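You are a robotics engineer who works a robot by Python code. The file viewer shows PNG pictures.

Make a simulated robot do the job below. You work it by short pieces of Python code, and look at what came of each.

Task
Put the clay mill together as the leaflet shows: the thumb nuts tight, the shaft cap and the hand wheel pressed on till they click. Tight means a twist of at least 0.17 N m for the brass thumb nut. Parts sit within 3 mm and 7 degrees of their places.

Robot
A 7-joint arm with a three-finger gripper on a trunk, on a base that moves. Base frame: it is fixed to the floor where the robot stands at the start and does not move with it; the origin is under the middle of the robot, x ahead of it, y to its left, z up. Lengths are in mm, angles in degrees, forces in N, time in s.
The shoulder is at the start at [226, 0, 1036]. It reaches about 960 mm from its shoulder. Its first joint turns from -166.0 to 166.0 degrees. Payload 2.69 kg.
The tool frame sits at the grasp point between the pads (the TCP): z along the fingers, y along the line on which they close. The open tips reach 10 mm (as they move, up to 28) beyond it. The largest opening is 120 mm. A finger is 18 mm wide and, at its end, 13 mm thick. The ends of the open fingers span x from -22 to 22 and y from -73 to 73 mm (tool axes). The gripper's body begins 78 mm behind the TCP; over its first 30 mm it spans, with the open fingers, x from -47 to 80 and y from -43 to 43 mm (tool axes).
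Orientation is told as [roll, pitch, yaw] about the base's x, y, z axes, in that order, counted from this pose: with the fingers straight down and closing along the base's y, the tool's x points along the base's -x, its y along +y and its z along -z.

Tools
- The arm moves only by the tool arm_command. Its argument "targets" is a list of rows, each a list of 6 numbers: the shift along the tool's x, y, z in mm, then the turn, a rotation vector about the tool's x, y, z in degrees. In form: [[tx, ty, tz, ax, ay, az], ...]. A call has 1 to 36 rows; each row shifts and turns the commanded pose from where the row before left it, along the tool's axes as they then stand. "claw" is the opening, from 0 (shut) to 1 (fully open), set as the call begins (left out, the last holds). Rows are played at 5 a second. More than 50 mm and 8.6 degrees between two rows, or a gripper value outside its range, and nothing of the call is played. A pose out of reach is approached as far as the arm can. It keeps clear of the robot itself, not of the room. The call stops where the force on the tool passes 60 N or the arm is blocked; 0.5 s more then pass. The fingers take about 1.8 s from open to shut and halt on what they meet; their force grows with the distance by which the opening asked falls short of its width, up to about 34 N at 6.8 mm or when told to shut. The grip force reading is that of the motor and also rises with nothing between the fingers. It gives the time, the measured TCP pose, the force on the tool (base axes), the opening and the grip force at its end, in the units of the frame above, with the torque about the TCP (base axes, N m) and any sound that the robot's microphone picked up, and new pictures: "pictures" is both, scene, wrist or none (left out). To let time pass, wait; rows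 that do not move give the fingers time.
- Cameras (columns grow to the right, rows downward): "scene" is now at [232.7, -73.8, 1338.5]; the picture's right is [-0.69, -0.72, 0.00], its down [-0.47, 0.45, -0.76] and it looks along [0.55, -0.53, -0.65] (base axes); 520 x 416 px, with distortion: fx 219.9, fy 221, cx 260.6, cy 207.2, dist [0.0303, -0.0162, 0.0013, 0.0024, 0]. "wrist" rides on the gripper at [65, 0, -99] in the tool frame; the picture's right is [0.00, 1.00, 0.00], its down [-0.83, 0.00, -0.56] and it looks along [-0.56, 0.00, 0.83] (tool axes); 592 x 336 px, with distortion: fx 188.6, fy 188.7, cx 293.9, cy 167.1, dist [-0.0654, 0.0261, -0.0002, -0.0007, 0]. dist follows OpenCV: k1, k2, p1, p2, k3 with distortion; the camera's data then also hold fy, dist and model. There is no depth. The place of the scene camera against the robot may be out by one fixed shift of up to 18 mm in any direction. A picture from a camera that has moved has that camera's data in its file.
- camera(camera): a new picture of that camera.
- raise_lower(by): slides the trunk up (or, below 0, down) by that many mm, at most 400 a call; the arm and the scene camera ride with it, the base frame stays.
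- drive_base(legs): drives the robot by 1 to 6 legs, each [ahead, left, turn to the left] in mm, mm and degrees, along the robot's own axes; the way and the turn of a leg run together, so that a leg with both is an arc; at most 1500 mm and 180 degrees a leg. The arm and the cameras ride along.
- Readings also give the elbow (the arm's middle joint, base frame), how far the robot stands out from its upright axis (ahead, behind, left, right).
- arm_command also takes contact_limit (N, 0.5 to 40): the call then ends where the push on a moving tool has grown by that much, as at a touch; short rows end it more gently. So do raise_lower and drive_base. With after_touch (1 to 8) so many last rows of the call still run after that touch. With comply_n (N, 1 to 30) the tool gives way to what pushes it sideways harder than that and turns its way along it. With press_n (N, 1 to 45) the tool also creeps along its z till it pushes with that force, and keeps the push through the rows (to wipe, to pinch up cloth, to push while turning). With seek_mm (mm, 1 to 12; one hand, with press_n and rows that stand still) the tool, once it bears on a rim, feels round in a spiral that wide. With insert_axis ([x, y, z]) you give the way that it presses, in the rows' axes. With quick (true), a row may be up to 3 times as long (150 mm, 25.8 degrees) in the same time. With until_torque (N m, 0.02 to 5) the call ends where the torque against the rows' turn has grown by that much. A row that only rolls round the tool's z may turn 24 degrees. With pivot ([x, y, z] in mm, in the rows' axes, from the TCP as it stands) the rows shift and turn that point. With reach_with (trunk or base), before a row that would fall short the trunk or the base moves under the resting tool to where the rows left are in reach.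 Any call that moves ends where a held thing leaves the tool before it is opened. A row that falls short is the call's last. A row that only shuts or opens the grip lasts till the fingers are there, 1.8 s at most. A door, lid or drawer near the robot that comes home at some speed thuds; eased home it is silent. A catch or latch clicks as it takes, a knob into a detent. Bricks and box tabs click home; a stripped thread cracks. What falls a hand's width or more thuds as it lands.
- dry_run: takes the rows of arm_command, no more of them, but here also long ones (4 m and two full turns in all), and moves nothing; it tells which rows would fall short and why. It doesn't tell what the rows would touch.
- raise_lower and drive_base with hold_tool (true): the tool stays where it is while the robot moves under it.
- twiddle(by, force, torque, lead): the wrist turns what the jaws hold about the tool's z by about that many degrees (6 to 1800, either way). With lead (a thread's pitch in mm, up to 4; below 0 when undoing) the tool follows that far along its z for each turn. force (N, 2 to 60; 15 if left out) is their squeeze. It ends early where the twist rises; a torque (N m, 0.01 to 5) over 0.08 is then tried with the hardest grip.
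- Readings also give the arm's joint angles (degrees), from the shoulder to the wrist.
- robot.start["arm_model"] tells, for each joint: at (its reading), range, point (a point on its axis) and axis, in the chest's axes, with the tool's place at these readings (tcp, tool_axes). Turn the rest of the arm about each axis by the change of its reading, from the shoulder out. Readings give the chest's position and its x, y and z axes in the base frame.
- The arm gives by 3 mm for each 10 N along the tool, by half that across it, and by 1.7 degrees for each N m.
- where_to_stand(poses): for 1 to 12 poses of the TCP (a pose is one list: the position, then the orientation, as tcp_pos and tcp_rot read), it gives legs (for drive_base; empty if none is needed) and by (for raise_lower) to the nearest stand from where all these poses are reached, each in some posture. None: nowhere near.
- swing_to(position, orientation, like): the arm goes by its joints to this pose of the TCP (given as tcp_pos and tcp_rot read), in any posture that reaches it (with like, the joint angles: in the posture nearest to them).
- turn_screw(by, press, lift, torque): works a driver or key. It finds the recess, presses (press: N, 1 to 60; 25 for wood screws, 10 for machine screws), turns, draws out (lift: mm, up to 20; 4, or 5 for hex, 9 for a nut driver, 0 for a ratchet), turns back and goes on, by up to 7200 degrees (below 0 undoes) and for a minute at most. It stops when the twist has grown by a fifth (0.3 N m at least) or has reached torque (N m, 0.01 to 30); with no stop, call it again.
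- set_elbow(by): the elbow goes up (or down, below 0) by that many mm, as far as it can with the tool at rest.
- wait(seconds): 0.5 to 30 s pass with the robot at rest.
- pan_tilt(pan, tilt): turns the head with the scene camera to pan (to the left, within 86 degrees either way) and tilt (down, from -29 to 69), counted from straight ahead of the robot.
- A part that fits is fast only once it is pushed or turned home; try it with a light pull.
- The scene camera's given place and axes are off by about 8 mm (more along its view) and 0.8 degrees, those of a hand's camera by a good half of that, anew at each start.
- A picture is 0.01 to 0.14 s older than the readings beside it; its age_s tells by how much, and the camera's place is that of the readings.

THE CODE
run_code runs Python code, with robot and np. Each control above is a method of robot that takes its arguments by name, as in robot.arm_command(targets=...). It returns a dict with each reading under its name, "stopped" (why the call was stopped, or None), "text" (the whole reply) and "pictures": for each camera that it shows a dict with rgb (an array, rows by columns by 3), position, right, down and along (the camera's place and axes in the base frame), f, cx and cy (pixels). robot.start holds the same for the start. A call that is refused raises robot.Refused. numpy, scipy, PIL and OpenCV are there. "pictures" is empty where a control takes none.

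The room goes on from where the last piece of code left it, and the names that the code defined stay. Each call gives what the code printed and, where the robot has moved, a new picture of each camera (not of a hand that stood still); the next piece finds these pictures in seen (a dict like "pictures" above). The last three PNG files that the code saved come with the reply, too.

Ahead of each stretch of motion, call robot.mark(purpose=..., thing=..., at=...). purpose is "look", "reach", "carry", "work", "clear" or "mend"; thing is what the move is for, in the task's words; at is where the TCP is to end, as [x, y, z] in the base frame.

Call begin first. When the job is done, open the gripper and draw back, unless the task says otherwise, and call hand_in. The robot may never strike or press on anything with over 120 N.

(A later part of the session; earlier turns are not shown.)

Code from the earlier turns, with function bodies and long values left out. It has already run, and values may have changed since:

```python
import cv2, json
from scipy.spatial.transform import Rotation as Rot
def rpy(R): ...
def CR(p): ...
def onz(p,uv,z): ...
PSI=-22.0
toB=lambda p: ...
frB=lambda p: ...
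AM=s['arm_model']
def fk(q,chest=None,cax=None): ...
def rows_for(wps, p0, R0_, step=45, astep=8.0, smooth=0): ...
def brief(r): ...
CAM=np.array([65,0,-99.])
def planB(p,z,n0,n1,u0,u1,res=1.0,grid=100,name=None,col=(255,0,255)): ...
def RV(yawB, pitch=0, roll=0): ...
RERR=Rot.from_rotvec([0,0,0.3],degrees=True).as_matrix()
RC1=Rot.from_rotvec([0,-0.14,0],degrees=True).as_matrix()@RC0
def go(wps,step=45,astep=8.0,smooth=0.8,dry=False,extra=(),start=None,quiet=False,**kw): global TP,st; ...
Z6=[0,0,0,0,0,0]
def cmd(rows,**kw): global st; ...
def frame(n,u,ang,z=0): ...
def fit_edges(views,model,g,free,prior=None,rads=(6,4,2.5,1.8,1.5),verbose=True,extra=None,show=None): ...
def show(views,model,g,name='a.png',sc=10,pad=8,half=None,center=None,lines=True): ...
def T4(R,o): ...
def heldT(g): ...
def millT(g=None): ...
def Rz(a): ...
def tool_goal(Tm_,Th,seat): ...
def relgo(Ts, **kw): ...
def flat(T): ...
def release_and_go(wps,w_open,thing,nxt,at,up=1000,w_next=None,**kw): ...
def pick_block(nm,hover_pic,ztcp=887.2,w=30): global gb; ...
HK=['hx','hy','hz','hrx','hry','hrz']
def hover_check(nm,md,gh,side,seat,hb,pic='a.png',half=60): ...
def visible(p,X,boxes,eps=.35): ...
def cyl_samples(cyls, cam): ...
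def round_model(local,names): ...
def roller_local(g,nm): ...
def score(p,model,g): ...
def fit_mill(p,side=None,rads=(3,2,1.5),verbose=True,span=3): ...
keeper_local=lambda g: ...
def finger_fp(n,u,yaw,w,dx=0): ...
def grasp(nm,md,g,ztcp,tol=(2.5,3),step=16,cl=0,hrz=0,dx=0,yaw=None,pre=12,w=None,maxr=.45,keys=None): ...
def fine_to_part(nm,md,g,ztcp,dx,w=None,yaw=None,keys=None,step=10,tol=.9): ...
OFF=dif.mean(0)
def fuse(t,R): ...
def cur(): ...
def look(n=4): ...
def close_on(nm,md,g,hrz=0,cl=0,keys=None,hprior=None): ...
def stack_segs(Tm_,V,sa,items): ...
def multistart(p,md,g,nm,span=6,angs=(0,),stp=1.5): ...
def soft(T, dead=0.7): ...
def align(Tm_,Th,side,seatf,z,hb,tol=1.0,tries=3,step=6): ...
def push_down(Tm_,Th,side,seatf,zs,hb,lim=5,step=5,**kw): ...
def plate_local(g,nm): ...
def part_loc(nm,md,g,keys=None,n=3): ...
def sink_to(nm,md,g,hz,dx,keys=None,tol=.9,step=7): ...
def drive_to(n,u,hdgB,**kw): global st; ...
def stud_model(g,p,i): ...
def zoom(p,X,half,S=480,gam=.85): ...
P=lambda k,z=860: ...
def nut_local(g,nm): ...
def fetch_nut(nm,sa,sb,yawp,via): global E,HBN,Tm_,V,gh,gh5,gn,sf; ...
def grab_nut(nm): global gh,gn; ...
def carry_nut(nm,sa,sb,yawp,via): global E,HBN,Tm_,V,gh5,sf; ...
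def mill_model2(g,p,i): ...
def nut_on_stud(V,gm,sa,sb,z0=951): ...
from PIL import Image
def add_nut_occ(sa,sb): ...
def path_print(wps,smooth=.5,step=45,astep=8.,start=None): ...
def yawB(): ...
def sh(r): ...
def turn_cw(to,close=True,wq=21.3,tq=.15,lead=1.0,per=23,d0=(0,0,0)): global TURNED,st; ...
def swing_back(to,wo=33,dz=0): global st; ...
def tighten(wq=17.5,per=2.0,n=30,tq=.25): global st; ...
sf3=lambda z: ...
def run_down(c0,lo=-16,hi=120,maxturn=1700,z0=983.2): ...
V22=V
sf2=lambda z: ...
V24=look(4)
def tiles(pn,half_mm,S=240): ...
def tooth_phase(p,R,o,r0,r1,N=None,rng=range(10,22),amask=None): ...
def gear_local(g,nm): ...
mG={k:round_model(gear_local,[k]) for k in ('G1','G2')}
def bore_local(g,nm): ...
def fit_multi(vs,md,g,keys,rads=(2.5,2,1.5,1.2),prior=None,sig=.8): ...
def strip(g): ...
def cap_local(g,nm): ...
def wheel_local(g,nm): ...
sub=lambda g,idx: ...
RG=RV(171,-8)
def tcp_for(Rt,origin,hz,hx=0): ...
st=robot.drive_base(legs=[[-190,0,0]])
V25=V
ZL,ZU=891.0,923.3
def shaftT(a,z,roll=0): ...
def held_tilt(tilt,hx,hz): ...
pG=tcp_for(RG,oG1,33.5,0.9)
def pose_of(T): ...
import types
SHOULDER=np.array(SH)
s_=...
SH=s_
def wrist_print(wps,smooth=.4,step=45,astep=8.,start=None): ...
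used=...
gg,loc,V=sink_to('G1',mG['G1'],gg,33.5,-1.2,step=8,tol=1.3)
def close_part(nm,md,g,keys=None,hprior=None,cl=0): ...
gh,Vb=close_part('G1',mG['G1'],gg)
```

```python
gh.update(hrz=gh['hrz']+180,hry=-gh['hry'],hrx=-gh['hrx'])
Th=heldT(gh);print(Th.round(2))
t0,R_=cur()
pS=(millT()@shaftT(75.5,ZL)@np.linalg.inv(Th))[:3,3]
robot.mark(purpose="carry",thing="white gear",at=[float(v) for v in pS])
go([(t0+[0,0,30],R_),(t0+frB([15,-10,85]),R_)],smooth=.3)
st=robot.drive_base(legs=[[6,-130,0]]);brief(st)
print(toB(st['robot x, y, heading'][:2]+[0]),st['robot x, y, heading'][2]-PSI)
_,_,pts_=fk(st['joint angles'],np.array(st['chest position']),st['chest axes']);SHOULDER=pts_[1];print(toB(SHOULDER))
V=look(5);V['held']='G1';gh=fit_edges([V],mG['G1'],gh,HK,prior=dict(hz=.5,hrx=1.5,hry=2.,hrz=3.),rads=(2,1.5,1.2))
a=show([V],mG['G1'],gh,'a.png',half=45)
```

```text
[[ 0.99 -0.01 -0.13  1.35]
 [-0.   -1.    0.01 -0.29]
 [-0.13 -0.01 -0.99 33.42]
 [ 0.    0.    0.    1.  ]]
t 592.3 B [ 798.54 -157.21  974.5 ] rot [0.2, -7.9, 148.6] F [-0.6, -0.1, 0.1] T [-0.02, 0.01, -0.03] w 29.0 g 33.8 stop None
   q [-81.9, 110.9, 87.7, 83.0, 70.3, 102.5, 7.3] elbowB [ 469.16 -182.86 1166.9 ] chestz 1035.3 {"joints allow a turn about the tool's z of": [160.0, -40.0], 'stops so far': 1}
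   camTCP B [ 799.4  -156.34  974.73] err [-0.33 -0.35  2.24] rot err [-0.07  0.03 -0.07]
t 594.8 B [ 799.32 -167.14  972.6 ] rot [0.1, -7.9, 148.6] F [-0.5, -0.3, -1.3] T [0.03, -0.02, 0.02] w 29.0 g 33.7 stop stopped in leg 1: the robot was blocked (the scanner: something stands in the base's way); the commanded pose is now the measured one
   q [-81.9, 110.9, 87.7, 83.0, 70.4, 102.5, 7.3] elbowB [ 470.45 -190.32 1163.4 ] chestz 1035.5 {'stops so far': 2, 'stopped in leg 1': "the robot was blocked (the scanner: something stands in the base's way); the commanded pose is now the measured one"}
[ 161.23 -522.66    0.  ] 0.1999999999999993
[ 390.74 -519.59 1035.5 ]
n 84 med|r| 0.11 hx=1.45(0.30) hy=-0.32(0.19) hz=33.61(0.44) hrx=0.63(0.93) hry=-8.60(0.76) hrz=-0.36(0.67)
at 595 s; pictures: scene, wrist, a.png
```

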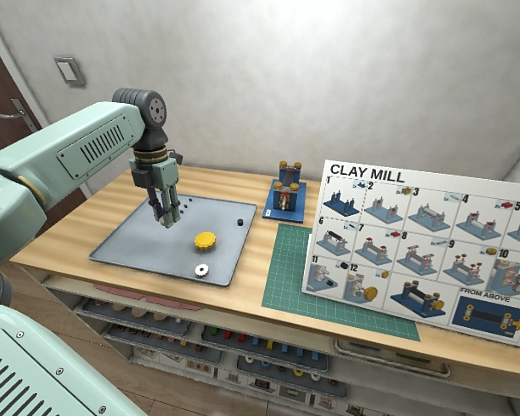

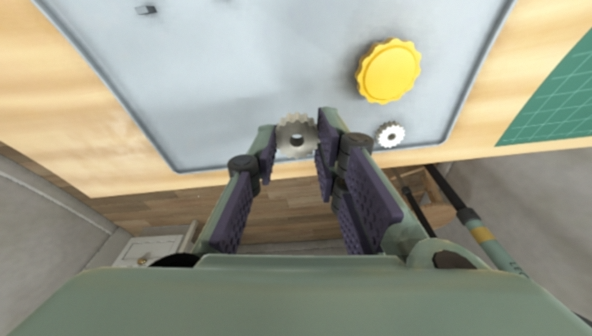

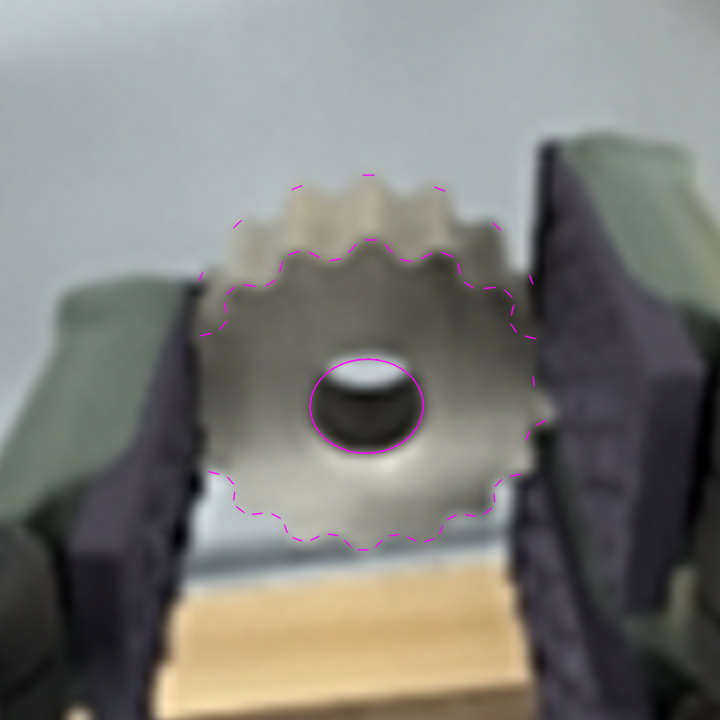

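```python
V26=V
im=planB(V,0,-900,700,-1500,700,res=2,grid=200)
x_,y_,h_=st['robot x, y, heading'];cB=toB([x_,y_,0])
cv2.circle(im,(int((700-cB[1])/2),int((700-cB[0])/2)),153,(0,255,0),1)
Image.fromarray(im).save('a.png')
Image.fromarray(V['rgb']).crop((360,140,592,300)).resize((1392,960),Image.BICUBIC).save('b.png')
print(toB(onz(V,[412,200],0)) if 'onz' in globals() else '')
```

```text
[ -626.18 -1035.14     0.  ]
at 595 s; pictures: a.png, b.png
```

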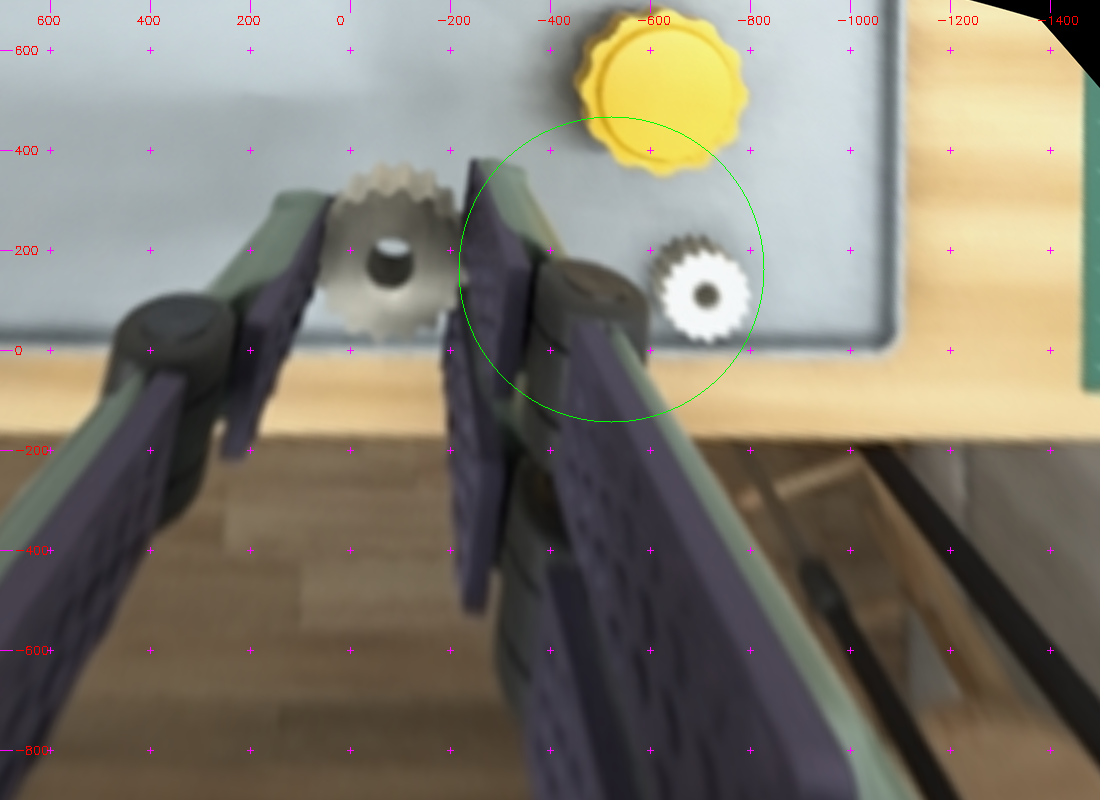

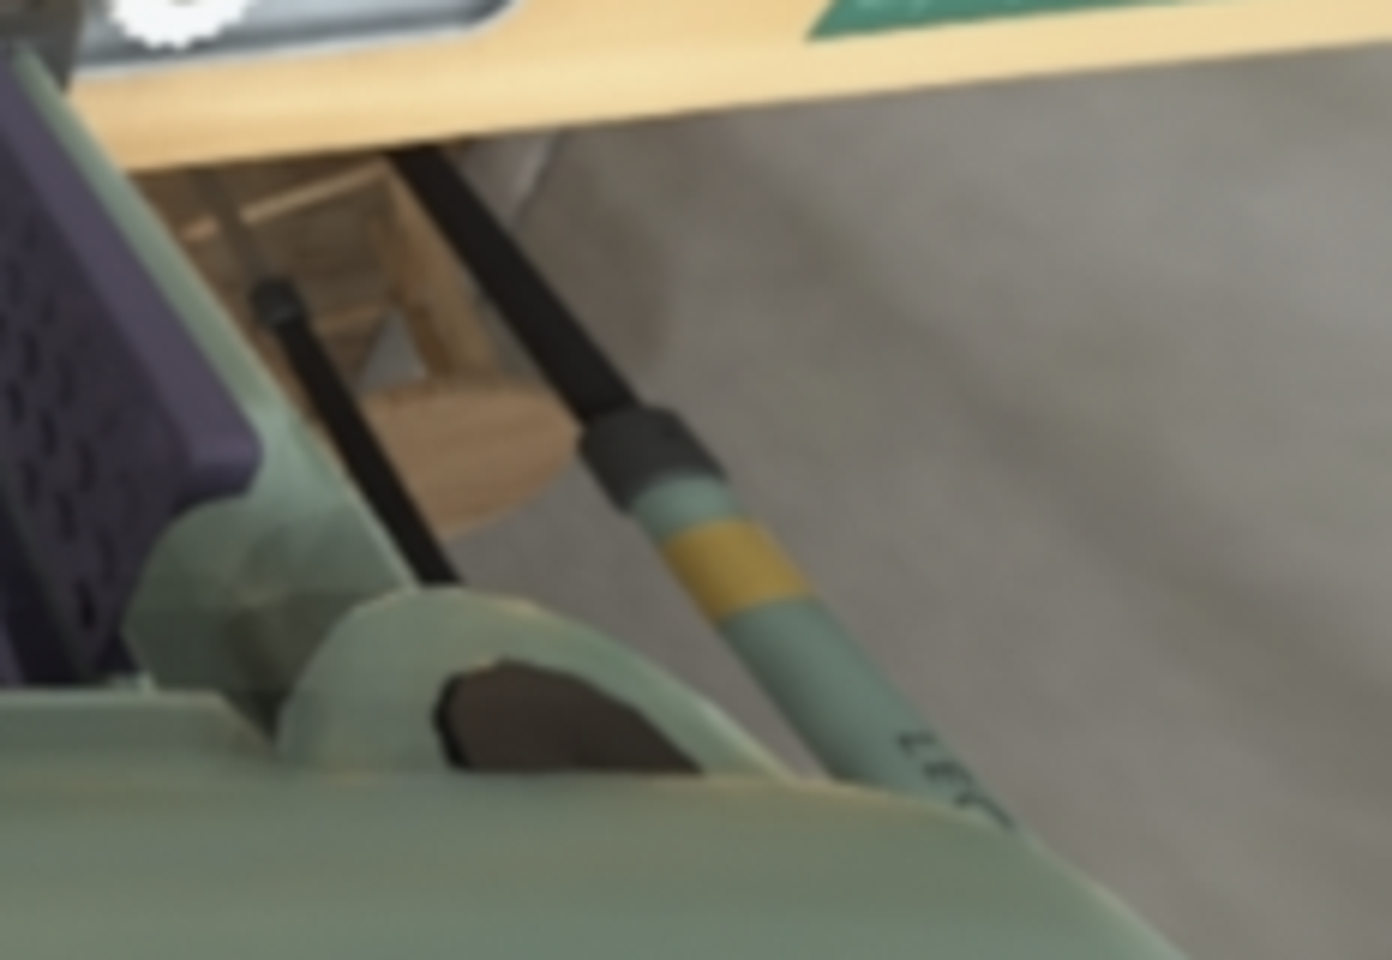

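```python
gh.update(hrx=.2,hry=-7.9,hrz=0)
Th=heldT(gh)
def shaft_pose(a,z,Th,b=0,roll=0): return pose_of(millT()@T4(np.eye(3),[0,b,0])@shaftT(a,z,roll)@np.linalg.inv(Th))
for a_ in (145,140,135,130):
    wps=[(frB([880,-290,985.]),RV(177,50)),shaft_pose(a_-5,ZL+45,Th,b=-70),shaft_pose(a_,ZL+6,Th)]
    print(a_,go(wps,dry=True,smooth=.4))
wrist_print(wps)
```

```text
14 rows every row is in reach
145 True
14 rows every row is in reach
140 True
14 rows every row is in reach
135 True
14 rows every row is in reach
130 True
1 [ 810. -183.  975.] wrist [ 812. -184. 1211.] 566
2 [ 821. -199.  977.] wrist [ 792. -197. 1210.] 544
3 [ 831. -214.  978.] wrist [ 772. -210. 1206.] 520
4 [ 841. -230.  980.] wrist [ 754. -224. 1198.] 496
5 [ 851. -246.  981.] wrist [ 737. -238. 1186.] 471
6 [ 862. -262.  982.] wrist [ 721. -253. 1171.] 446
7 [ 872. -277.  984.] wrist [ 708. -268. 1153.] 422
8 [ 881. -294.  982.] wrist [ 697. -285. 1129.] 397
9 [ 887. -315.  972.] wrist [ 686. -307. 1094.] 368
10 [ 893. -335.  962.] wrist [ 678. -330. 1056.] 345
11 [ 899. -356.  951.] wrist [ 673. -353. 1017.] 329
12 [ 905. -377.  940.] wrist [ 672. -377.  976.] 321
13 [ 904. -412.  921.] wrist [ 671. -413.  953.] 311
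14 [ 902. -449.  900.] wrist [ 668. -450.  933.] 304
at 595 s; pictures: scene, wrist
```

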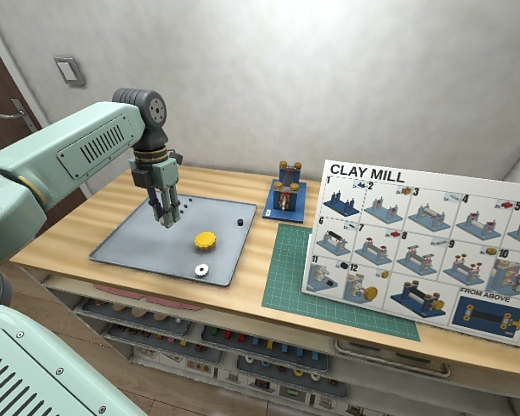

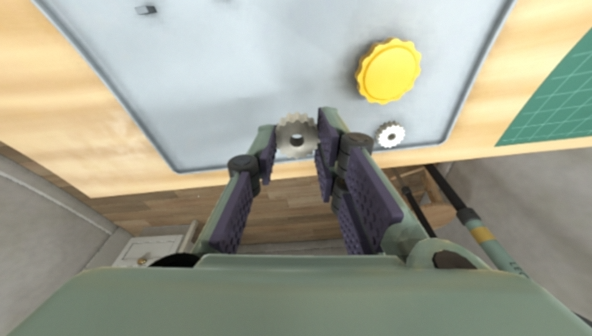

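```python
wps=[(frB([878,-290,985.]),RV(177,50)),shaft_pose(137,ZL+48,Th,b=-70),shaft_pose(142,ZL+12,Th,b=-6)]
assert go(wps,dry=True,smooth=.4)
go(wps,smooth=.4)
V=look(6);V27=V
Image.fromarray(V['rgb']).crop((197,20,397,200)).resize((1200,1080),Image.BICUBIC).save('a.png')
```

```text
13 rows every row is in reach
t 598.4 B [ 887.87 -444.25  905.7 ] rot [0.1, 81.8, 158.6] F [0.6, 0.3, -0.4] T [0.01, -0.01, 0.0] w 29.0 g 33.6 stop None
   q [-114.7, 7.6, 101.6, 143.8, 164.2, 59.9, 2.3] elbowB [ 406.21 -471.25  678.4 ] chestz 1035.7 {"joints allow a turn about the tool's z of": [170.0, -180.0], 'stops so far': 2}
   camTCP B [ 888.06 -443.59  906.71] err [-1.51 -0.62  0.52] rot err [-0.11  0.28  0.1 ]
at 598 s; pictures: scene, wrist, a.png
```

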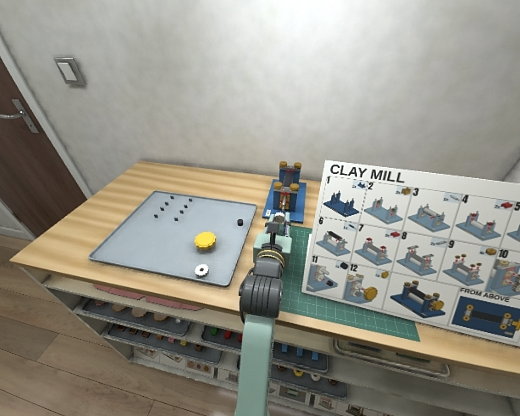

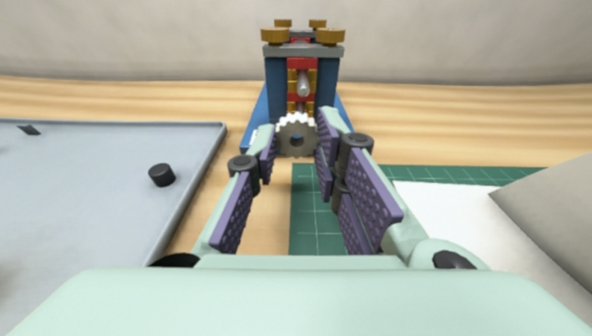

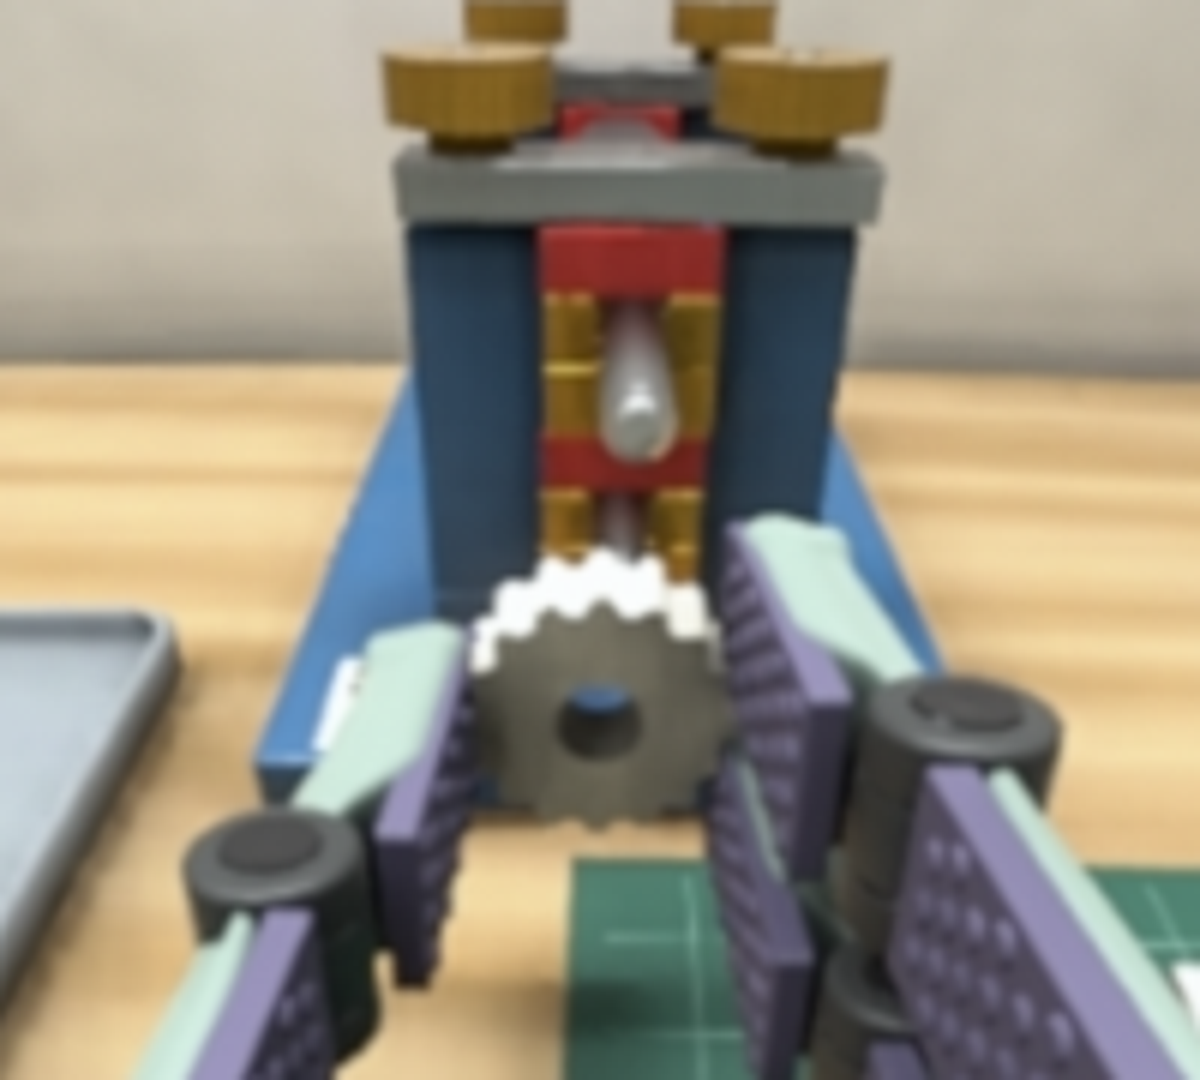

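```python
RNG=np.array(AM['range'],float);AX=np.array([np.array(a_)/np.linalg.norm(a_) for a_ in AM['axis']]);PT=np.array(AM['point'],float);AT=np.array(AM['at'],float)
def rotm(a_,th):
    K=np.array([[0,-a_[2],a_[1]],[a_[2],0,-a_[0]],[-a_[1],a_[0],0]]);return np.eye(3)+np.sin(th)*K+(1-np.cos(th))*K@K
def fkj(q_,ch):
    Rr=np.array(ch[1]).T;p_=np.array(ch[0],float);ps=[];ax=[]
    for i in range(7):
        ps.append(Rr@PT[i]+p_);ax.append(Rr@AX[i]);M=rotm(AX[i],np.radians(q_[i]-AT[i]));p_=p_+Rr@(PT[i]-M@PT[i]);Rr=Rr@M
    tcp_=Rr@np.array(AM['tcp'])+p_;Rt_=Rr@np.array(AM['tool_axes']).T;ps=np.array(ps);ax=np.array(ax)
    J=np.vstack([np.cross(ax,tcp_-ps).T/1000,ax.T]);return tcp_,Rt_,ps,J
def chest(r_=None):
    r_=r_ or st;return (r_['chest position'],r_['chest axes'])
def ik_step(q_,p_,Rr,ch,W=None,it=8,clip=True):
    q_=np.array(q_,float);W=np.ones(7) if W is None else np.array(W,float)
    for k in range(it):
        t_,Rt_,ps,J=fkj(q_,ch);e=np.r_[(p_-t_)/1000,Rot.from_matrix(Rr@Rt_.T).as_rotvec()]
        if np.abs(e).max()<2e-5: break
        w=W.copy()
        for rep in range(3):
            dq=np.degrees((w[:,None]*J.T)@np.linalg.solve((J*w)@J.T+1e-5*np.eye(6),e))
            bad=((q_+dq>RNG[:,1]+1e-6)&(dq>0))|((q_+dq<RNG[:,0]-1e-6)&(dq<0))
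            if not clip or not bad.any() or k==0: break
            w[bad]=1e-4
        q_=q_+dq*min(1,15/np.abs(dq).max())
        if clip: q_=np.clip(q_,RNG[:,0],RNG[:,1])
    t_,Rt_,ps,J=fkj(q_,ch);return q_,np.linalg.norm(p_-t_)+np.degrees(Rot.from_matrix(Rr@Rt_.T).magnitude())
def track(q_,wps,ch,smooth=.4,W=None,verbose=True,sub=3):
    p_,Rr,_,_=fkj(q_,ch);Tt=T4(Rr,p_);out=[]
    for x_ in rows_for(wps,p_,Rr,45/sub,8/sub,smooth*sub):
        Tt=Tt@T4(Rot.from_rotvec(x_[3:],degrees=True).as_matrix(),x_[:3]);q_,er=ik_step(q_,Tt[:3,3],Tt[:3,:3],ch,W);out.append((q_,er))
    if verbose:
        for q_,er in out[sub-1::sub]+out[-1:]:
            t_,_,ps,_=fkj(q_,ch);print(np.round(q_).astype(int),'tcp',toB(t_).round(),'elbow',toB(ps[3]).round(),'err %.1f'%er)
    return out
q_start=V26['r']['joint angles'];print(q_start,st['joint angles'])
out=track(q_start,wps,chest())
```

```text
[-81.9, 110.9, 87.7, 83.0, 70.4, 102.5, 7.3] [-114.7, 7.6, 101.6, 143.8, 164.2, 59.9, 2.3]
[-86 110  84  89  70  96   3] tcp [ 809. -185.  975.] elbow [ 451. -187. 1161.] err 0.0
[-89 108  81  95  72  89  -1] tcp [ 820. -202.  977.] elbow [ 431. -181. 1154.] err 0.0
[-92 106  78 101  74  82  -5] tcp [ 831. -218.  978.] elbow [ 412. -176. 1144.] err 0.0
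[-95 104  77 106  77  75  -9] tcp [ 842. -235.  980.] elbow [ 396. -172. 1131.] err 0.0
[-97 102  76 112  81  68 -13] tcp [ 853. -251.  981.] elbow [ 382. -168. 1117.] err 0.0
[-99  99  75 117  87  61 -19] tcp [ 863. -268.  983.] elbow [ 370. -166. 1102.] err 0.0
[-100   96   76  122   96   54  -25] tcp [ 874. -284.  984.] elbow [ 363. -163. 1084.] err 0.0
[-101   93   78  128  109   49  -34] tcp [ 881. -305.  978.] elbow [ 356. -161. 1059.] err 0.0
[-101   86   81  133  126   47  -43] tcp [ 885. -326.  967.] elbow [ 355. -161. 1014.] err 0.0
[-101   76   85  137  143   47  -49] tcp [ 889. -348.  957.] elbow [ 360. -170.  953.] err 0.0
[-101   65   90  140  160   46  -50] tcp [ 893. -370.  946.] elbow [ 364. -193.  885.] err 0.0
[-101   42   91  142  164   52  -31] tcp [ 892. -404.  928.] elbow [ 380. -277.  768.] err 0.0
[-110   10   98  143  164   59    0] tcp [ 890. -443.  906.] elbow [ 404. -456.  680.] err 0.0
[-110   10   98  143  164   59    0] tcp [ 890. -443.  906.] elbow [ 404. -456.  680.] err 0.0
at 598 s; pictures: none, as the robot has not moved
```

```python
ch=chest()
def postures(p_,Rr,ch,n=150,seed=0):
    rs=np.random.RandomState(seed);out=[]
    for k in range(n):
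        q_=rs.uniform(RNG[:,0]*.8,RNG[:,1]*.8);q_[3]=rs.uniform(60,140);q_[0]=rs.uniform(-130,40);q_[1]=rs.uniform(40,120)
        q_,er=ik_step(q_,p_,Rr,ch,it=40)
        if er<.3: out.append(q_)
    return out
pL,RL=shaft_pose(110,ZL,Th)
sol=postures(pL,RL,ch)
rowsP=sorted([(toB(fkj(q_,ch)[2][3]).round().tolist(),np.round(q_).astype(int).tolist()) for q_ in sol],key=lambda v:(v[1][5]>0,-v[0][2]))
for e_,q_ in rowsP:
    if e_[2]>950: print(q_,e_)
```

```text
[-59, 124, 134, 138, 19, -70, 36] [573.0, -266.0, 1217.0]
[33, 123, -133, 138, 3, -86, -38] [669.0, -669.0, 1213.0]
[34, 123, -132, 138, 2, -86, -39] [669.0, -674.0, 1209.0]
[35, 121, -131, 138, 2, -86, -41] [668.0, -683.0, 1201.0]
[-63, 120, 130, 138, 19, -69, 41] [562.0, -246.0, 1198.0]
[-63, 119, 129, 138, 19, -68, 42] [559.0, -242.0, 1193.0]
[37, 119, -129, 138, 1, -86, -43] [667.0, -694.0, 1192.0]
[39, 117, -127, 138, 0, -86, -46] [666.0, -705.0, 1182.0]
[39, 117, -127, 138, 0, -86, -46] [666.0, -705.0, 1181.0]
[39, 117, -127, 138, 0, -86, -46] [665.0, -707.0, 1179.0]
[41, 114, -125, 138, -1, -86, -50] [663.0, -721.0, 1164.0]
[42, 113, -124, 138, -1, -86, -50] [663.0, -723.0, 1161.0]
[43, 111, -123, 138, -2, -86, -53] [661.0, -733.0, 1150.0]
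[-70, 111, 122, 138, 18, -65, 53] [534.0, -208.0, 1147.0]
[-71, 110, 122, 138, 18, -65, 54] [531.0, -204.0, 1141.0]
[-72, 108, 120, 138, 18, -64, 56] [526.0, -199.0, 1131.0]
[-72, 108, 120, 138, 18, -64, 57] [525.0, -198.0, 1129.0]
[46, 108, -120, 138, -3, -86, -57] [657.0, -748.0, 1128.0]
[-73, 107, 119, 138, 18, -63, 58] [522.0, -195.0, 1123.0]
[48, 104, -118, 138, -5, -86, -61] [653.0, -759.0, 1110.0]
[48, 104, -118, 138, -5, -86, -61] [652.0, -760.0, 1108.0]
[-75, 103, 117, 138, 18, -62, 63] [512.0, -186.0, 1101.0]
[-75, 103, 117, 138, 18, -62, 63] [512.0, -186.0, 1100.0]
[-76, 102, 117, 138, 17, -62, 64] [508.0, -183.0, 1093.0]
[50, 100, -116, 138, -6, -85, -66] [646.0, -773.0, 1083.0]
[51, 97, -114, 138, -7, -85, -69] [641.0, -780.0, 1065.0]
[-78, 96, 114, 138, 16, -60, 71] [493.0, -175.0, 1058.0]
[53, 93, -112, 138, -8, -84, -73] [635.0, -788.0, 1042.0]
[54, 91, -112, 138, -9, -84, -75] [631.0, -791.0, 1030.0]
[-81, 90, 111, 138, 15, -58, 78] [480.0, -171.0, 1025.0]
[-82, 87, 110, 138, 15, -57, 82] [473.0, -170.0, 1005.0]
[-82, 85, 109, 138, 14, -57, 84] [469.0, -170.0, 995.0]
[-83, 85, 109, 138, 14, -57, 85] [468.0, -170.0, 992.0]
[57, 82, -108, 138, -12, -82, -86] [612.0, -800.0, 972.0]
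[57, 81, -108, 138, -12, -82, -86] [611.0, -800.0, 970.0]
[58, 78, -107, 138, -13, -82, -89] [605.0, -800.0, 953.0]
[-74, 104, 118, 138, -162, 63, -119] [516.0, -190.0, 1110.0]
[-74, 104, 118, 138, -162, 62, -119] [515.0, -189.0, 1108.0]
[-77, 99, 115, 138, -163, 61, -113] [502.0, -180.0, 1079.0]
[-77, 98, 115, 138, -163, 60, -112] [499.0, -178.0, 1073.0]
[-79, 93, 113, 138, -164, 59, -106] [487.0, -172.0, 1043.0]
at 598 s; pictures: none, as the robot has not moved
```

```python
q_now=np.array(st['joint angles'])
def edge_clear(q_,ch):
    # least distance of the forearm's axis (and upper arm) to the bench block n>=655, z<=850
    _,_,ps,_=fkj(q_,ch);P=toB(ps);best=1e9
    for a_,b_ in ((P[3],P[4]),(P[4],P[5])):
        X_=a_+(b_-a_)*np.linspace(0,1,20)[:,None];best=min(best,np.hypot(np.maximum(655-X_[:,0],0),np.maximum(X_[:,2]-850,0)).min())
    return best
print('now',edge_clear(q_now,ch))
for P1,R1 in ((frB([885,-300,1075.]),RV(180,70)),(frB([880,-270,1060.]),RV(175,60)),(frB([900,-260,1050.]),RV(180,82))):
    print('---');t0=fkj(q_now,ch)[0]
    out=track(q_now,[(t0+frB([0,25,50]),fkj(q_now,ch)[1]),(P1,R1)],ch);print([round(edge_clear(q_,ch)) for q_,_ in out[::2]])
```

```text
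now 55.94985536777214
---
[-129  -21  105  145  161   77   29] tcp [ 887. -424.  945.] elbow [ 504. -604.  702.] err 0.0
[-146  -33  115  143  163   92   35] tcp [ 887. -395.  980.] elbow [ 581. -612.  742.] err 0.0
[-163  -39  129  140  164  102   32] tcp [ 886. -363. 1011.] elbow [ 630. -565.  768.] err 0.0
[-164  -47  128  137  164  110   38] tcp [ 889. -370. 1032.] elbow [ 665. -570.  805.] err 45.5
[-164  -52  130  135  164  115   40] tcp [ 900. -392. 1054.] elbow [ 685. -576.  833.] err 108.3
[-164  -52  130  135  164  115   40] tcp [ 900. -392. 1054.] elbow [ 685. -576.  833.] err 108.3
[52, 50, 36, 14, 0, 0, 0, 0]
---
[-129  -21  105  145  161   77   29] tcp [ 887. -424.  945.] elbow [ 503. -604.  702.] err 0.0
[-148  -34  116  143  163   94   36] tcp [ 886. -391.  975.] elbow [ 587. -607.  744.] err 0.0
[-164  -41  127  138  164  108   36] tcp [ 884. -358. 1000.] elbow [ 642. -563.  779.] err 3.1
[-164  -48  127  135  164  115   41] tcp [ 895. -378. 1011.] elbow [ 668. -570.  809.] err 70.2
[-164  -51  130  130  164  115   42] tcp [ 922. -401. 1029.] elbow [ 681. -575.  827.] err 142.4
[-164  -52  131  129  164  115   42] tcp [ 930. -411. 1037.] elbow [ 685. -577.  833.] err 167.6
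[52, 50, 34, 8, 0, 0, 0, 0]
---
[-129  -20  104  145  161   77   28] tcp [ 887. -425.  943.] elbow [ 500. -601.  700.] err 0.0
[-143  -29  112  143  159   86   34] tcp [ 889. -393.  971.] elbow [ 560. -608.  728.] err 0.0
[-153  -36  116  140  158   93   38] tcp [ 892. -357.  992.] elbow [ 607. -593.  755.] err 0.0
[-162  -43  120  136  158   98   41] tcp [ 895. -321. 1014.] elbow [ 645. -568.  783.] err 0.0
[-164  -56  115  131  164  105   52] tcp [ 899. -288. 1035.] elbow [ 696. -574.  849.] err 4.5
[-164  -60  114  129  164  106   55] tcp [ 909. -292. 1045.] elbow [ 706. -577.  867.] err 37.3
[52, 50, 40, 25, 9, 0, 0, 0, 17]
at 598 s; pictures: none, as the robot has not moved
```

```python
def box_pts(b,n=3):
    return np.array([[x_,y_,z_] for x_ in np.linspace(b[0],b[1],n) for y_ in np.linspace(b[2],b[3],n) for z_ in np.linspace(b[4],b[5],n)])
HP=np.vstack([box_pts((-22,22,-30,30,-20,29)),box_pts((-17,18,-17,17,20,36)),box_pts((-23,23,-50,50,-78,-20)),box_pts((-47,35,-43,43,-140,-78),4),box_pts((45,100,-25,25,-125,-80))])
OBST={'bench':(655,1213,-3000,3000,0,852),'tray':(700,1010,-358,20,0,866),'wheel':(778,840,-285,-223,0,886),'mill':(953,1177,-514,-381,0,863),'mill top':(944,1147,-487,-408,0,962),
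      'leaflet':(690,1010,-1100,-528,0,1120),'wall':(1213,2000,-3000,3000,0,3000)}
def box_dist(P,b):
    lo=np.array(b[0::2]);hi=np.array(b[1::2]);return np.linalg.norm(np.maximum(np.maximum(lo-P,P-hi),0),axis=1)
def clear_of(q_,ch,hp=None):
    t_,Rt_,ps,_=fkj(q_,ch);H=toB((HP if hp is None else hp)@Rt_.T+t_);P=toB(ps);tB=toB(t_-140*Rt_[:,2])
    L=[(P[5]+(tB-P[5])*np.linspace(0,1,5)[:,None],42.),(P[5][None],57.)]+[(a_+(b_-a_)*np.linspace(0,1,10)[:,None],r__) for a_,b_,r__ in ((P[1],P[3],55.),(P[3],P[4],55.),(P[4],P[5],42.))]
    return {k:min([box_dist(H,b).min()]+[box_dist(X_,b).min()-r__ for X_,r__ in L]) for k,b in OBST.items()}
def sweep(qa,qb,ch,n=30,verbose=False):
    res=[];ta=fkj(qa,ch)[0];tb=fkj(qb,ch)[0];dev=0;zmin=1e9;L=0;tp=ta
    for f in np.linspace(0,1,n+1):
        q_=qa+(qb-qa)*f;c=clear_of(q_,ch);t_,Rt_,ps,_=fkj(q_,ch);res.append(c);d=(tb-ta)/np.linalg.norm(tb-ta)
        dev=max(dev,np.linalg.norm(t_-ta-d*np.clip((t_-ta)@d,0,np.linalg.norm(tb-ta))));zmin=min(zmin,t_[2]);L+=np.linalg.norm(t_-tp);tp=t_
        if verbose: print('%.2f'%f,toB(t_).round(),'wrist',toB(ps[5]).round(),'elbow',toB(ps[3]).round(),{k:round(v) for k,v in c.items() if v<80})
    return {k:round(min(c[k] for c in res)) for k in OBST},round(dev),round(zmin),round(L)
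print({k:round(v) for k,v in clear_of(q_now,ch).items()})
qF=np.array([-72,108,120,138,18,-64,56.])
for P2,R2 in ((frB([900,-440,960.]),RV(180,82)),(frB([900,-330,1000.]),RV(180,82)),(frB([900,-250,1000.]),RV(180,82)),(frB([900,-200,1050.]),RV(180,70)),(frB([850,-200,1000.]),RV(200,30))):
    qb,er=ik_step(qF,P2,R2,ch,it=40);print(toB(P2),np.round(qb),round(er,1),sweep(q_now,qb,ch))
qU=np.array([-101,93,78,128,109,49,-34.]);print('unflipped',sweep(q_now,qU,ch))
```

```text
{'bench': 14, 'tray': 41, 'wheel': 110, 'mill': 38, 'mill top': 19, 'leaflet': 33, 'wall': 288}
[ 900. -440.  960.] [-80. 118. 111. 144.  11. -59.  54.] 0.0 ({'bench': 14, 'tray': 41, 'wheel': 110, 'mill': 38, 'mill top': 8, 'leaflet': -25, 'wall': 275}, 195, 905, 416)
[ 900. -330. 1000.] [-99. 119. 103. 136.  18. -35.  50.] 0.0 ({'bench': 12, 'tray': 27, 'wheel': 66, 'mill': 38, 'mill top': 18, 'leaflet': 0, 'wall': 275}, 101, 905, 340)
[ 900. -250. 1000.] [-104.  116.  105.  127.   34.  -24.   37.] 0.0 ({'bench': -3, 'tray': 0, 'wheel': 10, 'mill': 35, 'mill top': 17, 'leaflet': 0, 'wall': 275}, 60, 883, 349)
[ 900. -200. 1050.] [-108.  123.   96.  116.  -73.   -2.  134.] 0.0 ({'bench': -4, 'tray': -2, 'wheel': 19, 'mill': 33, 'mill top': 17, 'leaflet': 0, 'wall': 273}, 93, 873, 488)
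[ 850. -200. 1000.] [ -99.  124.   88.  108. -107.  -56.  146.] 0.0 ({'bench': -5, 'tray': -7, 'wheel': 16, 'mill': 35, 'mill top': 16, 'leaflet': 0, 'wall': 246}, 80, 903, 543)
unflipped ({'bench': 0, 'tray': -5, 'wheel': 0, 'mill': 34, 'mill top': 19, 'leaflet': 33, 'wall': 288}, 89, 851, 265)
at 598 s; pictures: none, as the robot has not moved
```

```python
import time
caps=dict(bench=14,tray=35,wheel=35,mill=30,leaflet=30,wall=50);caps['mill top']=18
pHov,RHov=shaft_pose(130,ZL+15,Th)
def cost(qb,qa=q_now,n=16):
    if (qb<RNG[:,0]+4).any() or (qb>RNG[:,1]-4).any() or qb[5]>-35 or abs(qb[4])>100: return 1e5
    pen=0;L=0;tp=fkj(qa,ch)[0];ta=tp;tb,Rb,psb,_=fkj(qb,ch);d=(tb-ta)/np.linalg.norm(tb-ta);dev=0
    for f in np.linspace(0,1,n+1)[1:]:
        q_=qa+(qb-qa)*f;c=clear_of(q_,ch);t_=fkj(q_,ch)[0];L+=np.linalg.norm(t_-tp);tp=t_
        pen+=sum(max(0,caps[k]+min(f,.3)*60-v)**2 for k,v in c.items());dev=max(dev,np.linalg.norm(t_-ta-d*np.clip((t_-ta)@d,0,np.linalg.norm(tb-ta))))
    ang=np.degrees(Rot.from_matrix(Rb@RHov.T).magnitude())
    return pen*.5+L+np.linalg.norm(tb-pHov)+2.5*ang+5*max(0,dev-170)+2*max(0,1080-psb[3][2])+5*max(0,qb[3]-140)
rs=np.random.RandomState(1);tt=time.time();res_=[]
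for trial,P2 in enumerate(([900,-330,1080],[900,-400,1150],[950,-330,1050])):
    m,er=ik_step(qF,frB(np.array(P2,float)),RV(180,82),ch,it=40);m=np.clip(m,RNG[:,0]+5,RNG[:,1]-5);m[5]=min(m[5],-36);C=np.eye(7)*12**2;best=(cost(m),m)
    for gen in range(22):
        X_=rs.multivariate_normal(m,C,36);cs=np.array([cost(x_) for x_ in X_]);o=np.argsort(cs)[:8]
        if cs[o[0]]<best[0]: best=(cs[o[0]],X_[o[0]])
        C=.6*C+.4*((X_[o]-m).T@(X_[o]-m)/8);m=X_[o].mean(0)
    qb=best[1];t_,Rb,psb,_=fkj(qb,ch);res_.append(qb)
    print(round(best[0]),np.round(qb),toB(t_).round(),rpy(Rb).round(),toB(Rb[:,2]),toB(psb[3]).round(),sweep(q_now,qb,ch),round(time.time()-tt))
```

```text
833 [-117.  118.   62.  143.  -22.  -39.   77.] [ 834. -359. 1217.] [-142.   84.   24.] [0.99 0.12 0.08] [ 276. -231. 1219.] ({'bench': 14, 'tray': 32, 'wheel': 86, 'mill': 38, 'mill top': 19, 'leaflet': 32, 'wall': 288}, 65, 905, 384) 16
807 [-119.  120.   59.  143.  -37.  -38.   82.] [ 829. -364. 1196.] [  5.  87. 171.] [ 0.99  0.14 -0.05] [ 270. -241. 1231.] ({'bench': 14, 'tray': 32, 'wheel': 86, 'mill': 38, 'mill top': 19, 'leaflet': 32, 'wall': 288}, 66, 905, 392) 32
855 [-117.  118.   67.  143.   -6.  -37.   54.] [ 837. -358. 1216.] [145.  79. -53.] [0.98 0.07 0.16] [ 277. -230. 1219.] ({'bench': 14, 'tray': 32, 'wheel': 85, 'mill': 38, 'mill top': 19, 'leaflet': 33, 'wall': 288}, 64, 905, 366) 49
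at 598 s; pictures: none, as the robot has not moved
```

```python
def cost2(qb): 
    return cost(qb)+6*max(0,-105-qb[0])
best=(cost2(res_[1]),res_[1])
for m0 in (res_[1],res_[0]):
    m=m0.copy();C=np.eye(7)*7**2
    for gen in range(30):
        X_=rs.multivariate_normal(m,C,40);cs=np.array([cost2(x_) for x_ in X_]);o=np.argsort(cs)[:10]
        if cs[o[0]]<best[0]: best=(cs[o[0]],X_[o[0]])
        C=.7*C+.3*((X_[o]-m).T@(X_[o]-m)/10);m=X_[o].mean(0)
    qb=best[1];t_,Rb,psb,_=fkj(qb,ch);print(round(best[0]),np.round(qb),toB(t_).round(),toB(Rb[:,2]),toB(Rb[:,0]),toB(psb[3]).round())
print(sweep(q_now,qb,ch,n=14,verbose=True))
out=track(qb,[(frB([890,-400,1040.]),RV(180,82)),shaft_pose(132,ZL+40,Th,b=-12),shaft_pose(132,ZL+8,Th),shaft_pose(76,ZL,Th)],ch)
print([{k:round(v) for k,v in clear_of(q_,ch).items() if v<30} for q_,_ in out[::3]])
```

```text
888 [-117.  120.   54.  143.  -43.  -37.   89.] [ 827. -400. 1211.] [ 1.    0.06 -0.06] [ 0.06 -0.06  1.  ] [ 277. -240. 1233.]
886 [-117.  120.   57.  143.  -35.  -36.   80.] [ 833. -393. 1211.] [ 1.    0.06 -0.01] [0.01 0.   1.  ] [ 280. -237. 1230.]
0.00 [ 887. -444.  905.] wrist [ 654. -446.  939.] elbow [ 405. -470.  678.] {'bench': 14, 'tray': 41, 'mill': 38, 'mill top': 19, 'leaflet': 33}
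0.07 [ 878. -447.  921.] wrist [ 645. -418.  938.] elbow [ 383. -423.  688.] {'bench': 22, 'tray': 33, 'mill': 56, 'mill top': 27, 'leaflet': 32}
0.14 [ 863. -448.  942.] wrist [ 635. -392.  942.] elbow [ 362. -378.  704.] {'bench': 36, 'tray': 36, 'mill top': 41, 'leaflet': 34}
0.21 [ 845. -446.  969.] wrist [ 624. -367.  953.] elbow [ 342. -336.  728.] {'bench': 48, 'tray': 54, 'mill top': 57, 'leaflet': 39}
0.29 [ 827. -442. 1000.] wrist [ 614. -345.  969.] elbow [ 324. -298.  759.] {'bench': 66, 'tray': 72, 'mill top': 79, 'leaflet': 45}
0.36 [ 810. -435. 1035.] wrist [ 605. -327.  989.] elbow [ 307. -264.  795.] {'leaflet': 51}
0.43 [ 796. -427. 1072.] wrist [ 597. -314. 1013.] elbow [ 292. -236.  836.] {'leaflet': 60}
0.50 [ 786. -418. 1110.] wrist [ 591. -306. 1041.] elbow [ 280. -213.  882.] {'leaflet': 70}
0.57 [ 782. -409. 1146.] wrist [ 586. -304. 1069.] elbow [ 270. -196.  930.] {'leaflet': 79}
0.64 [ 784. -402. 1178.] wrist [ 584. -308. 1099.] elbow [ 264. -186.  981.] {}
0.71 [ 791. -396. 1204.] wrist [ 583. -317. 1128.] elbow [ 261. -183. 1033.] {}
0.79 [ 802. -392. 1222.] wrist [ 584. -333. 1155.] elbow [ 261. -187. 1085.] {}
0.86 [ 814. -391. 1229.] wrist [ 588. -353. 1179.] elbow [ 264. -197. 1136.] {}
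0.93 [ 826. -391. 1226.] wrist [ 592. -379. 1199.] elbow [ 271. -214. 1185.] {}
1.00 [ 833. -393. 1211.] wrist [ 598. -408. 1215.] elbow [ 280. -237. 1230.] {}
({'bench': 14, 'tray': 33, 'wheel': 86, 'mill': 38, 'mill top': 19, 'leaflet': 32, 'wall': 288}, 65, 905, 394)
[-111  117   65  144  -29  -39   79] tcp [ 847. -395. 1170.] elbow [ 305. -218. 1214.] err 0.0
[-106  114   72  145  -23  -41   79] tcp [ 861. -396. 1129.] elbow [ 330. -201. 1194.] err 0.0
[-102  111   80  144  -17  -43   80] tcp [ 874. -398. 1087.] elbow [ 355. -187. 1172.] err 0.0
[-98 108  87 143 -12 -44  80] tcp [ 888. -400. 1046.] elbow [ 379. -177. 1146.] err 0.0
[-93 102  94 144  -4 -49  81] tcp [ 893. -412. 1005.] elbow [ 405. -167. 1110.] err 0.0
[-89  97 100 144   3 -53  81] tcp [ 897. -427.  964.] elbow [ 429. -163. 1071.] err 0.0
[-86  91 107 143  11 -57  82] tcp [ 900. -441.  923.] elbow [ 448. -164. 1032.] err 0.0
[-81  88 109 137  14 -57  82] tcp [ 927. -449.  898.] elbow [ 477. -171. 1009.] err 0.0
[-78  87 108 132  13 -56  82] tcp [ 956. -449.  894.] elbow [ 498. -177. 1006.] err 0.0
[{}, {}, {}, {}, {}, {'mill top': 18}, {'mill top': 8}, {'bench': 21, 'mill top': 4, 'leaflet': 27}, {'bench': 8, 'mill': 7, 'mill top': 0, 'leaflet': 22}]
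at 598 s; pictures: none, as the robot has not moved
```

```python
t_,Rb,psb,_=fkj(qb,ch)
robot.mark(purpose="mend",thing="white gear",at=[float(v) for v in t_])
try:
    st=robot.swing_to(position=[float(v) for v in t_],orientation=[float(v) for v in rpy(Rb)],like=[float(v) for v in qb]);brief(st)
except robot.Refused as e: print('refused',e)
```

```text
refused it found no way there; nothing moved
at 598 s; pictures: scene, wrist
```

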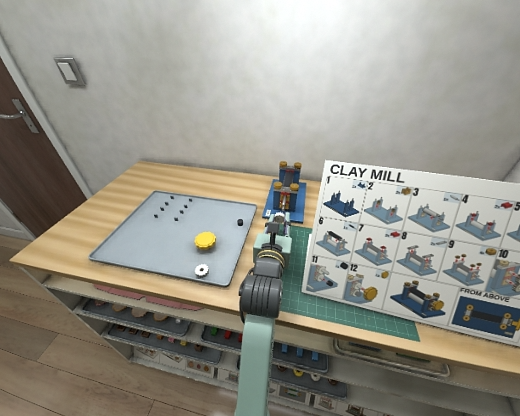

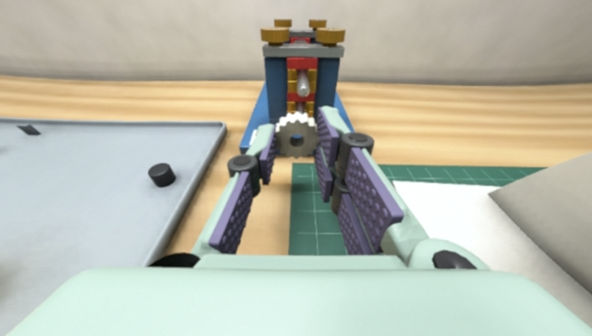

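```python
def rep(out,k=3):
    for q_,er in out[k-1::k]+out[-1:]:
        t_,_,ps,_=fkj(q_,ch);print(np.round(q_).astype(int),'tcp',toB(t_).round(),'elbow',toB(ps[3]).round(),'err %.1f'%er,{k_:round(v) for k_,v in clear_of(q_,ch).items() if v<45})
print('along the sweep');W1=[fkj(q_now+(qb-q_now)*f,ch)[:2] for f in (.1,.2,.3,.4)]
rep(track(q_now,W1,ch,verbose=False))
print('reverse');rep(track(q_now,[shaft_pose(137,ZL+48,Th,b=-70),(frB([878,-290,985.]),RV(177,50))],ch,verbose=False))
t0,R_=fkj(q_now,ch)[:2]
print('left');rep(track(q_now,[(t0+frB([0,25,25]),R_),(t0+frB([-25,170,55]),RV(180,88))],ch,verbose=False))
```

```text
along the sweep
[-116   13   99  144  153   55    7] tcp [ 879. -446.  919.] elbow [ 388. -436.  684.] err 0.0 {'bench': 21, 'tray': 36, 'mill top': 27, 'leaflet': 33}
[-115   20   96  144  141   49   12] tcp [ 868. -448.  935.] elbow [ 372. -400.  695.] err 0.0 {'bench': 31, 'tray': 34, 'mill top': 37, 'leaflet': 33}
[-115   27   93  144  126   44   18] tcp [ 852. -447.  959.] elbow [ 354. -362.  713.] err 0.0 {'bench': 44, 'leaflet': 37}
[-115   33   88  144  110   39   25] tcp [ 831. -442.  993.] elbow [ 339. -328.  734.] err 0.0 {'leaflet': 44}
[-113   37   81  144   97   36   30] tcp [ 812. -435. 1031.] elbow [ 335. -307.  750.] err 0.0 {}
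[-112   38   77  143   90   36   32] tcp [ 801. -430. 1057.] elbow [ 336. -296.  757.] err 0.0 {}
reverse
[-131  -16  104  142  156   74   28] tcp [ 891. -405.  927.] elbow [ 488. -579.  692.] err 0.0 {'bench': 3, 'tray': 26, 'mill top': 14}
[-147  -27  112  140  156   87   35] tcp [ 893. -371.  946.] elbow [ 556. -588.  721.] err 0.0 {'bench': -13, 'mill top': 20, 'leaflet': 27}
[-159  -36  121  138  163  102   38] tcp [ 889. -349.  957.] elbow [ 614. -573.  756.] err 0.0 {'bench': -52, 'mill top': 36, 'leaflet': -5}
[-164  -40  126  135  164  112   39] tcp [ 887. -363.  957.] elbow [ 635. -561.  772.] err 43.1 {'bench': -55, 'mill top': 28, 'leaflet': -18}
[-164  -40  130  133  164  115   39] tcp [ 901. -393.  953.] elbow [ 638. -563.  776.] err 106.4 {'bench': -55, 'mill top': 7, 'leaflet': -26}
[-164  -40  133  131  164  115   39] tcp [ 914. -412.  952.] elbow [ 640. -565.  777.] err 148.5 {'bench': -55, 'mill top': 0, 'leaflet': -33}
left
[-130  -15  103  144  156   73   26] tcp [ 886. -411.  931.] elbow [ 481. -576.  690.] err 0.0 {'bench': 9, 'tray': 31, 'mill top': 20}
[-140  -19  105  142  149   78   33] tcp [ 879. -370.  941.] elbow [ 510. -575.  698.] err 0.0 {'bench': 9, 'tray': 36, 'mill top': 35}
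[-151  -23  107  139  143   82   38] tcp [ 872. -329.  949.] elbow [ 541. -565.  710.] err 0.0 {'bench': 4, 'tray': 42, 'wheel': 22}
[-161  -28  109  135  138   87   43] tcp [ 864. -288.  958.] elbow [ 570. -547.  723.] err 0.0 {'bench': -7, 'tray': 42, 'wheel': 28}
[-164  -29  109  134  137   88   44] tcp [ 862. -274.  960.] elbow [ 580. -540.  728.] err 0.0 {'bench': -12, 'tray': 40, 'wheel': 30}
at 598 s; pictures: none, as the robot has not moved
```

```python
tf,Rf=fkj(q_now,ch)[:2];tc,Rc=cur();dT=tc-tf;print(dT)
for F in (.3,.4):
    W1=[(fkj(q_now+(qb-q_now)*f,ch)[0]+dT+frB([6*min(1,f/.2),0,0]),fkj(q_now+(qb-q_now)*f,ch)[1]) for f in np.arange(.1,F+.01,.1)]
    print(F,go(W1,dry=True,smooth=.3,step=25));rep(track(q_now,[(p_-dT,r__) for p_,r__ in W1],ch,verbose=False))
```

```text
[1.09 0.2  1.3 ]
6 rows every row is in reach
0.3 True
[-115   13   99  144  153   55    7] tcp [ 880. -446.  919.] elbow [ 391. -439.  683.] err 0.0 {'bench': 20, 'tray': 36, 'mill top': 25, 'leaflet': 33}
[-114   19   95  143  140   50   13] tcp [ 872. -448.  935.] elbow [ 377. -404.  694.] err 0.0 {'bench': 28, 'tray': 34, 'mill top': 34, 'leaflet': 33}
[-113   25   91  143  126   44   19] tcp [ 857. -447.  959.] elbow [ 362. -366.  710.] err 0.0 {'bench': 41, 'leaflet': 37}
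[-113   32   86  143  111   40   26] tcp [ 837. -442.  994.] elbow [ 348. -331.  731.] err 0.0 {'leaflet': 45}
[-113   33   84  143  105   38   29] tcp [ 829. -440. 1006.] elbow [ 344. -322.  737.] err 0.0 {}
8 rows every row is in reach
0.4 True
[-115   13   99  144  153   55    7] tcp [ 880. -446.  919.] elbow [ 391. -439.  683.] err 0.0 {'bench': 20, 'tray': 36, 'mill top': 25, 'leaflet': 33}
[-114   19   95  143  141   50   13] tcp [ 872. -448.  935.] elbow [ 377. -404.  693.] err 0.0 {'bench': 28, 'tray': 34, 'mill top': 34, 'leaflet': 33}
[-113   25   91  143  127   44   19] tcp [ 857. -447.  959.] elbow [ 362. -366.  710.] err 0.0 {'bench': 41, 'leaflet': 37}
[-113   32   86  143  111   40   26] tcp [ 837. -442.  993.] elbow [ 348. -332.  730.] err 0.0 {'leaflet': 44}
[-111   35   80  143   98   38   30] tcp [ 818. -435. 1031.] elbow [ 344. -310.  746.] err 0.0 {}
[-110   37   75  143   92   37   32] tcp [ 807. -430. 1057.] elbow [ 345. -299.  754.] err 0.0 {}
at 598 s; pictures: scene, wrist
```

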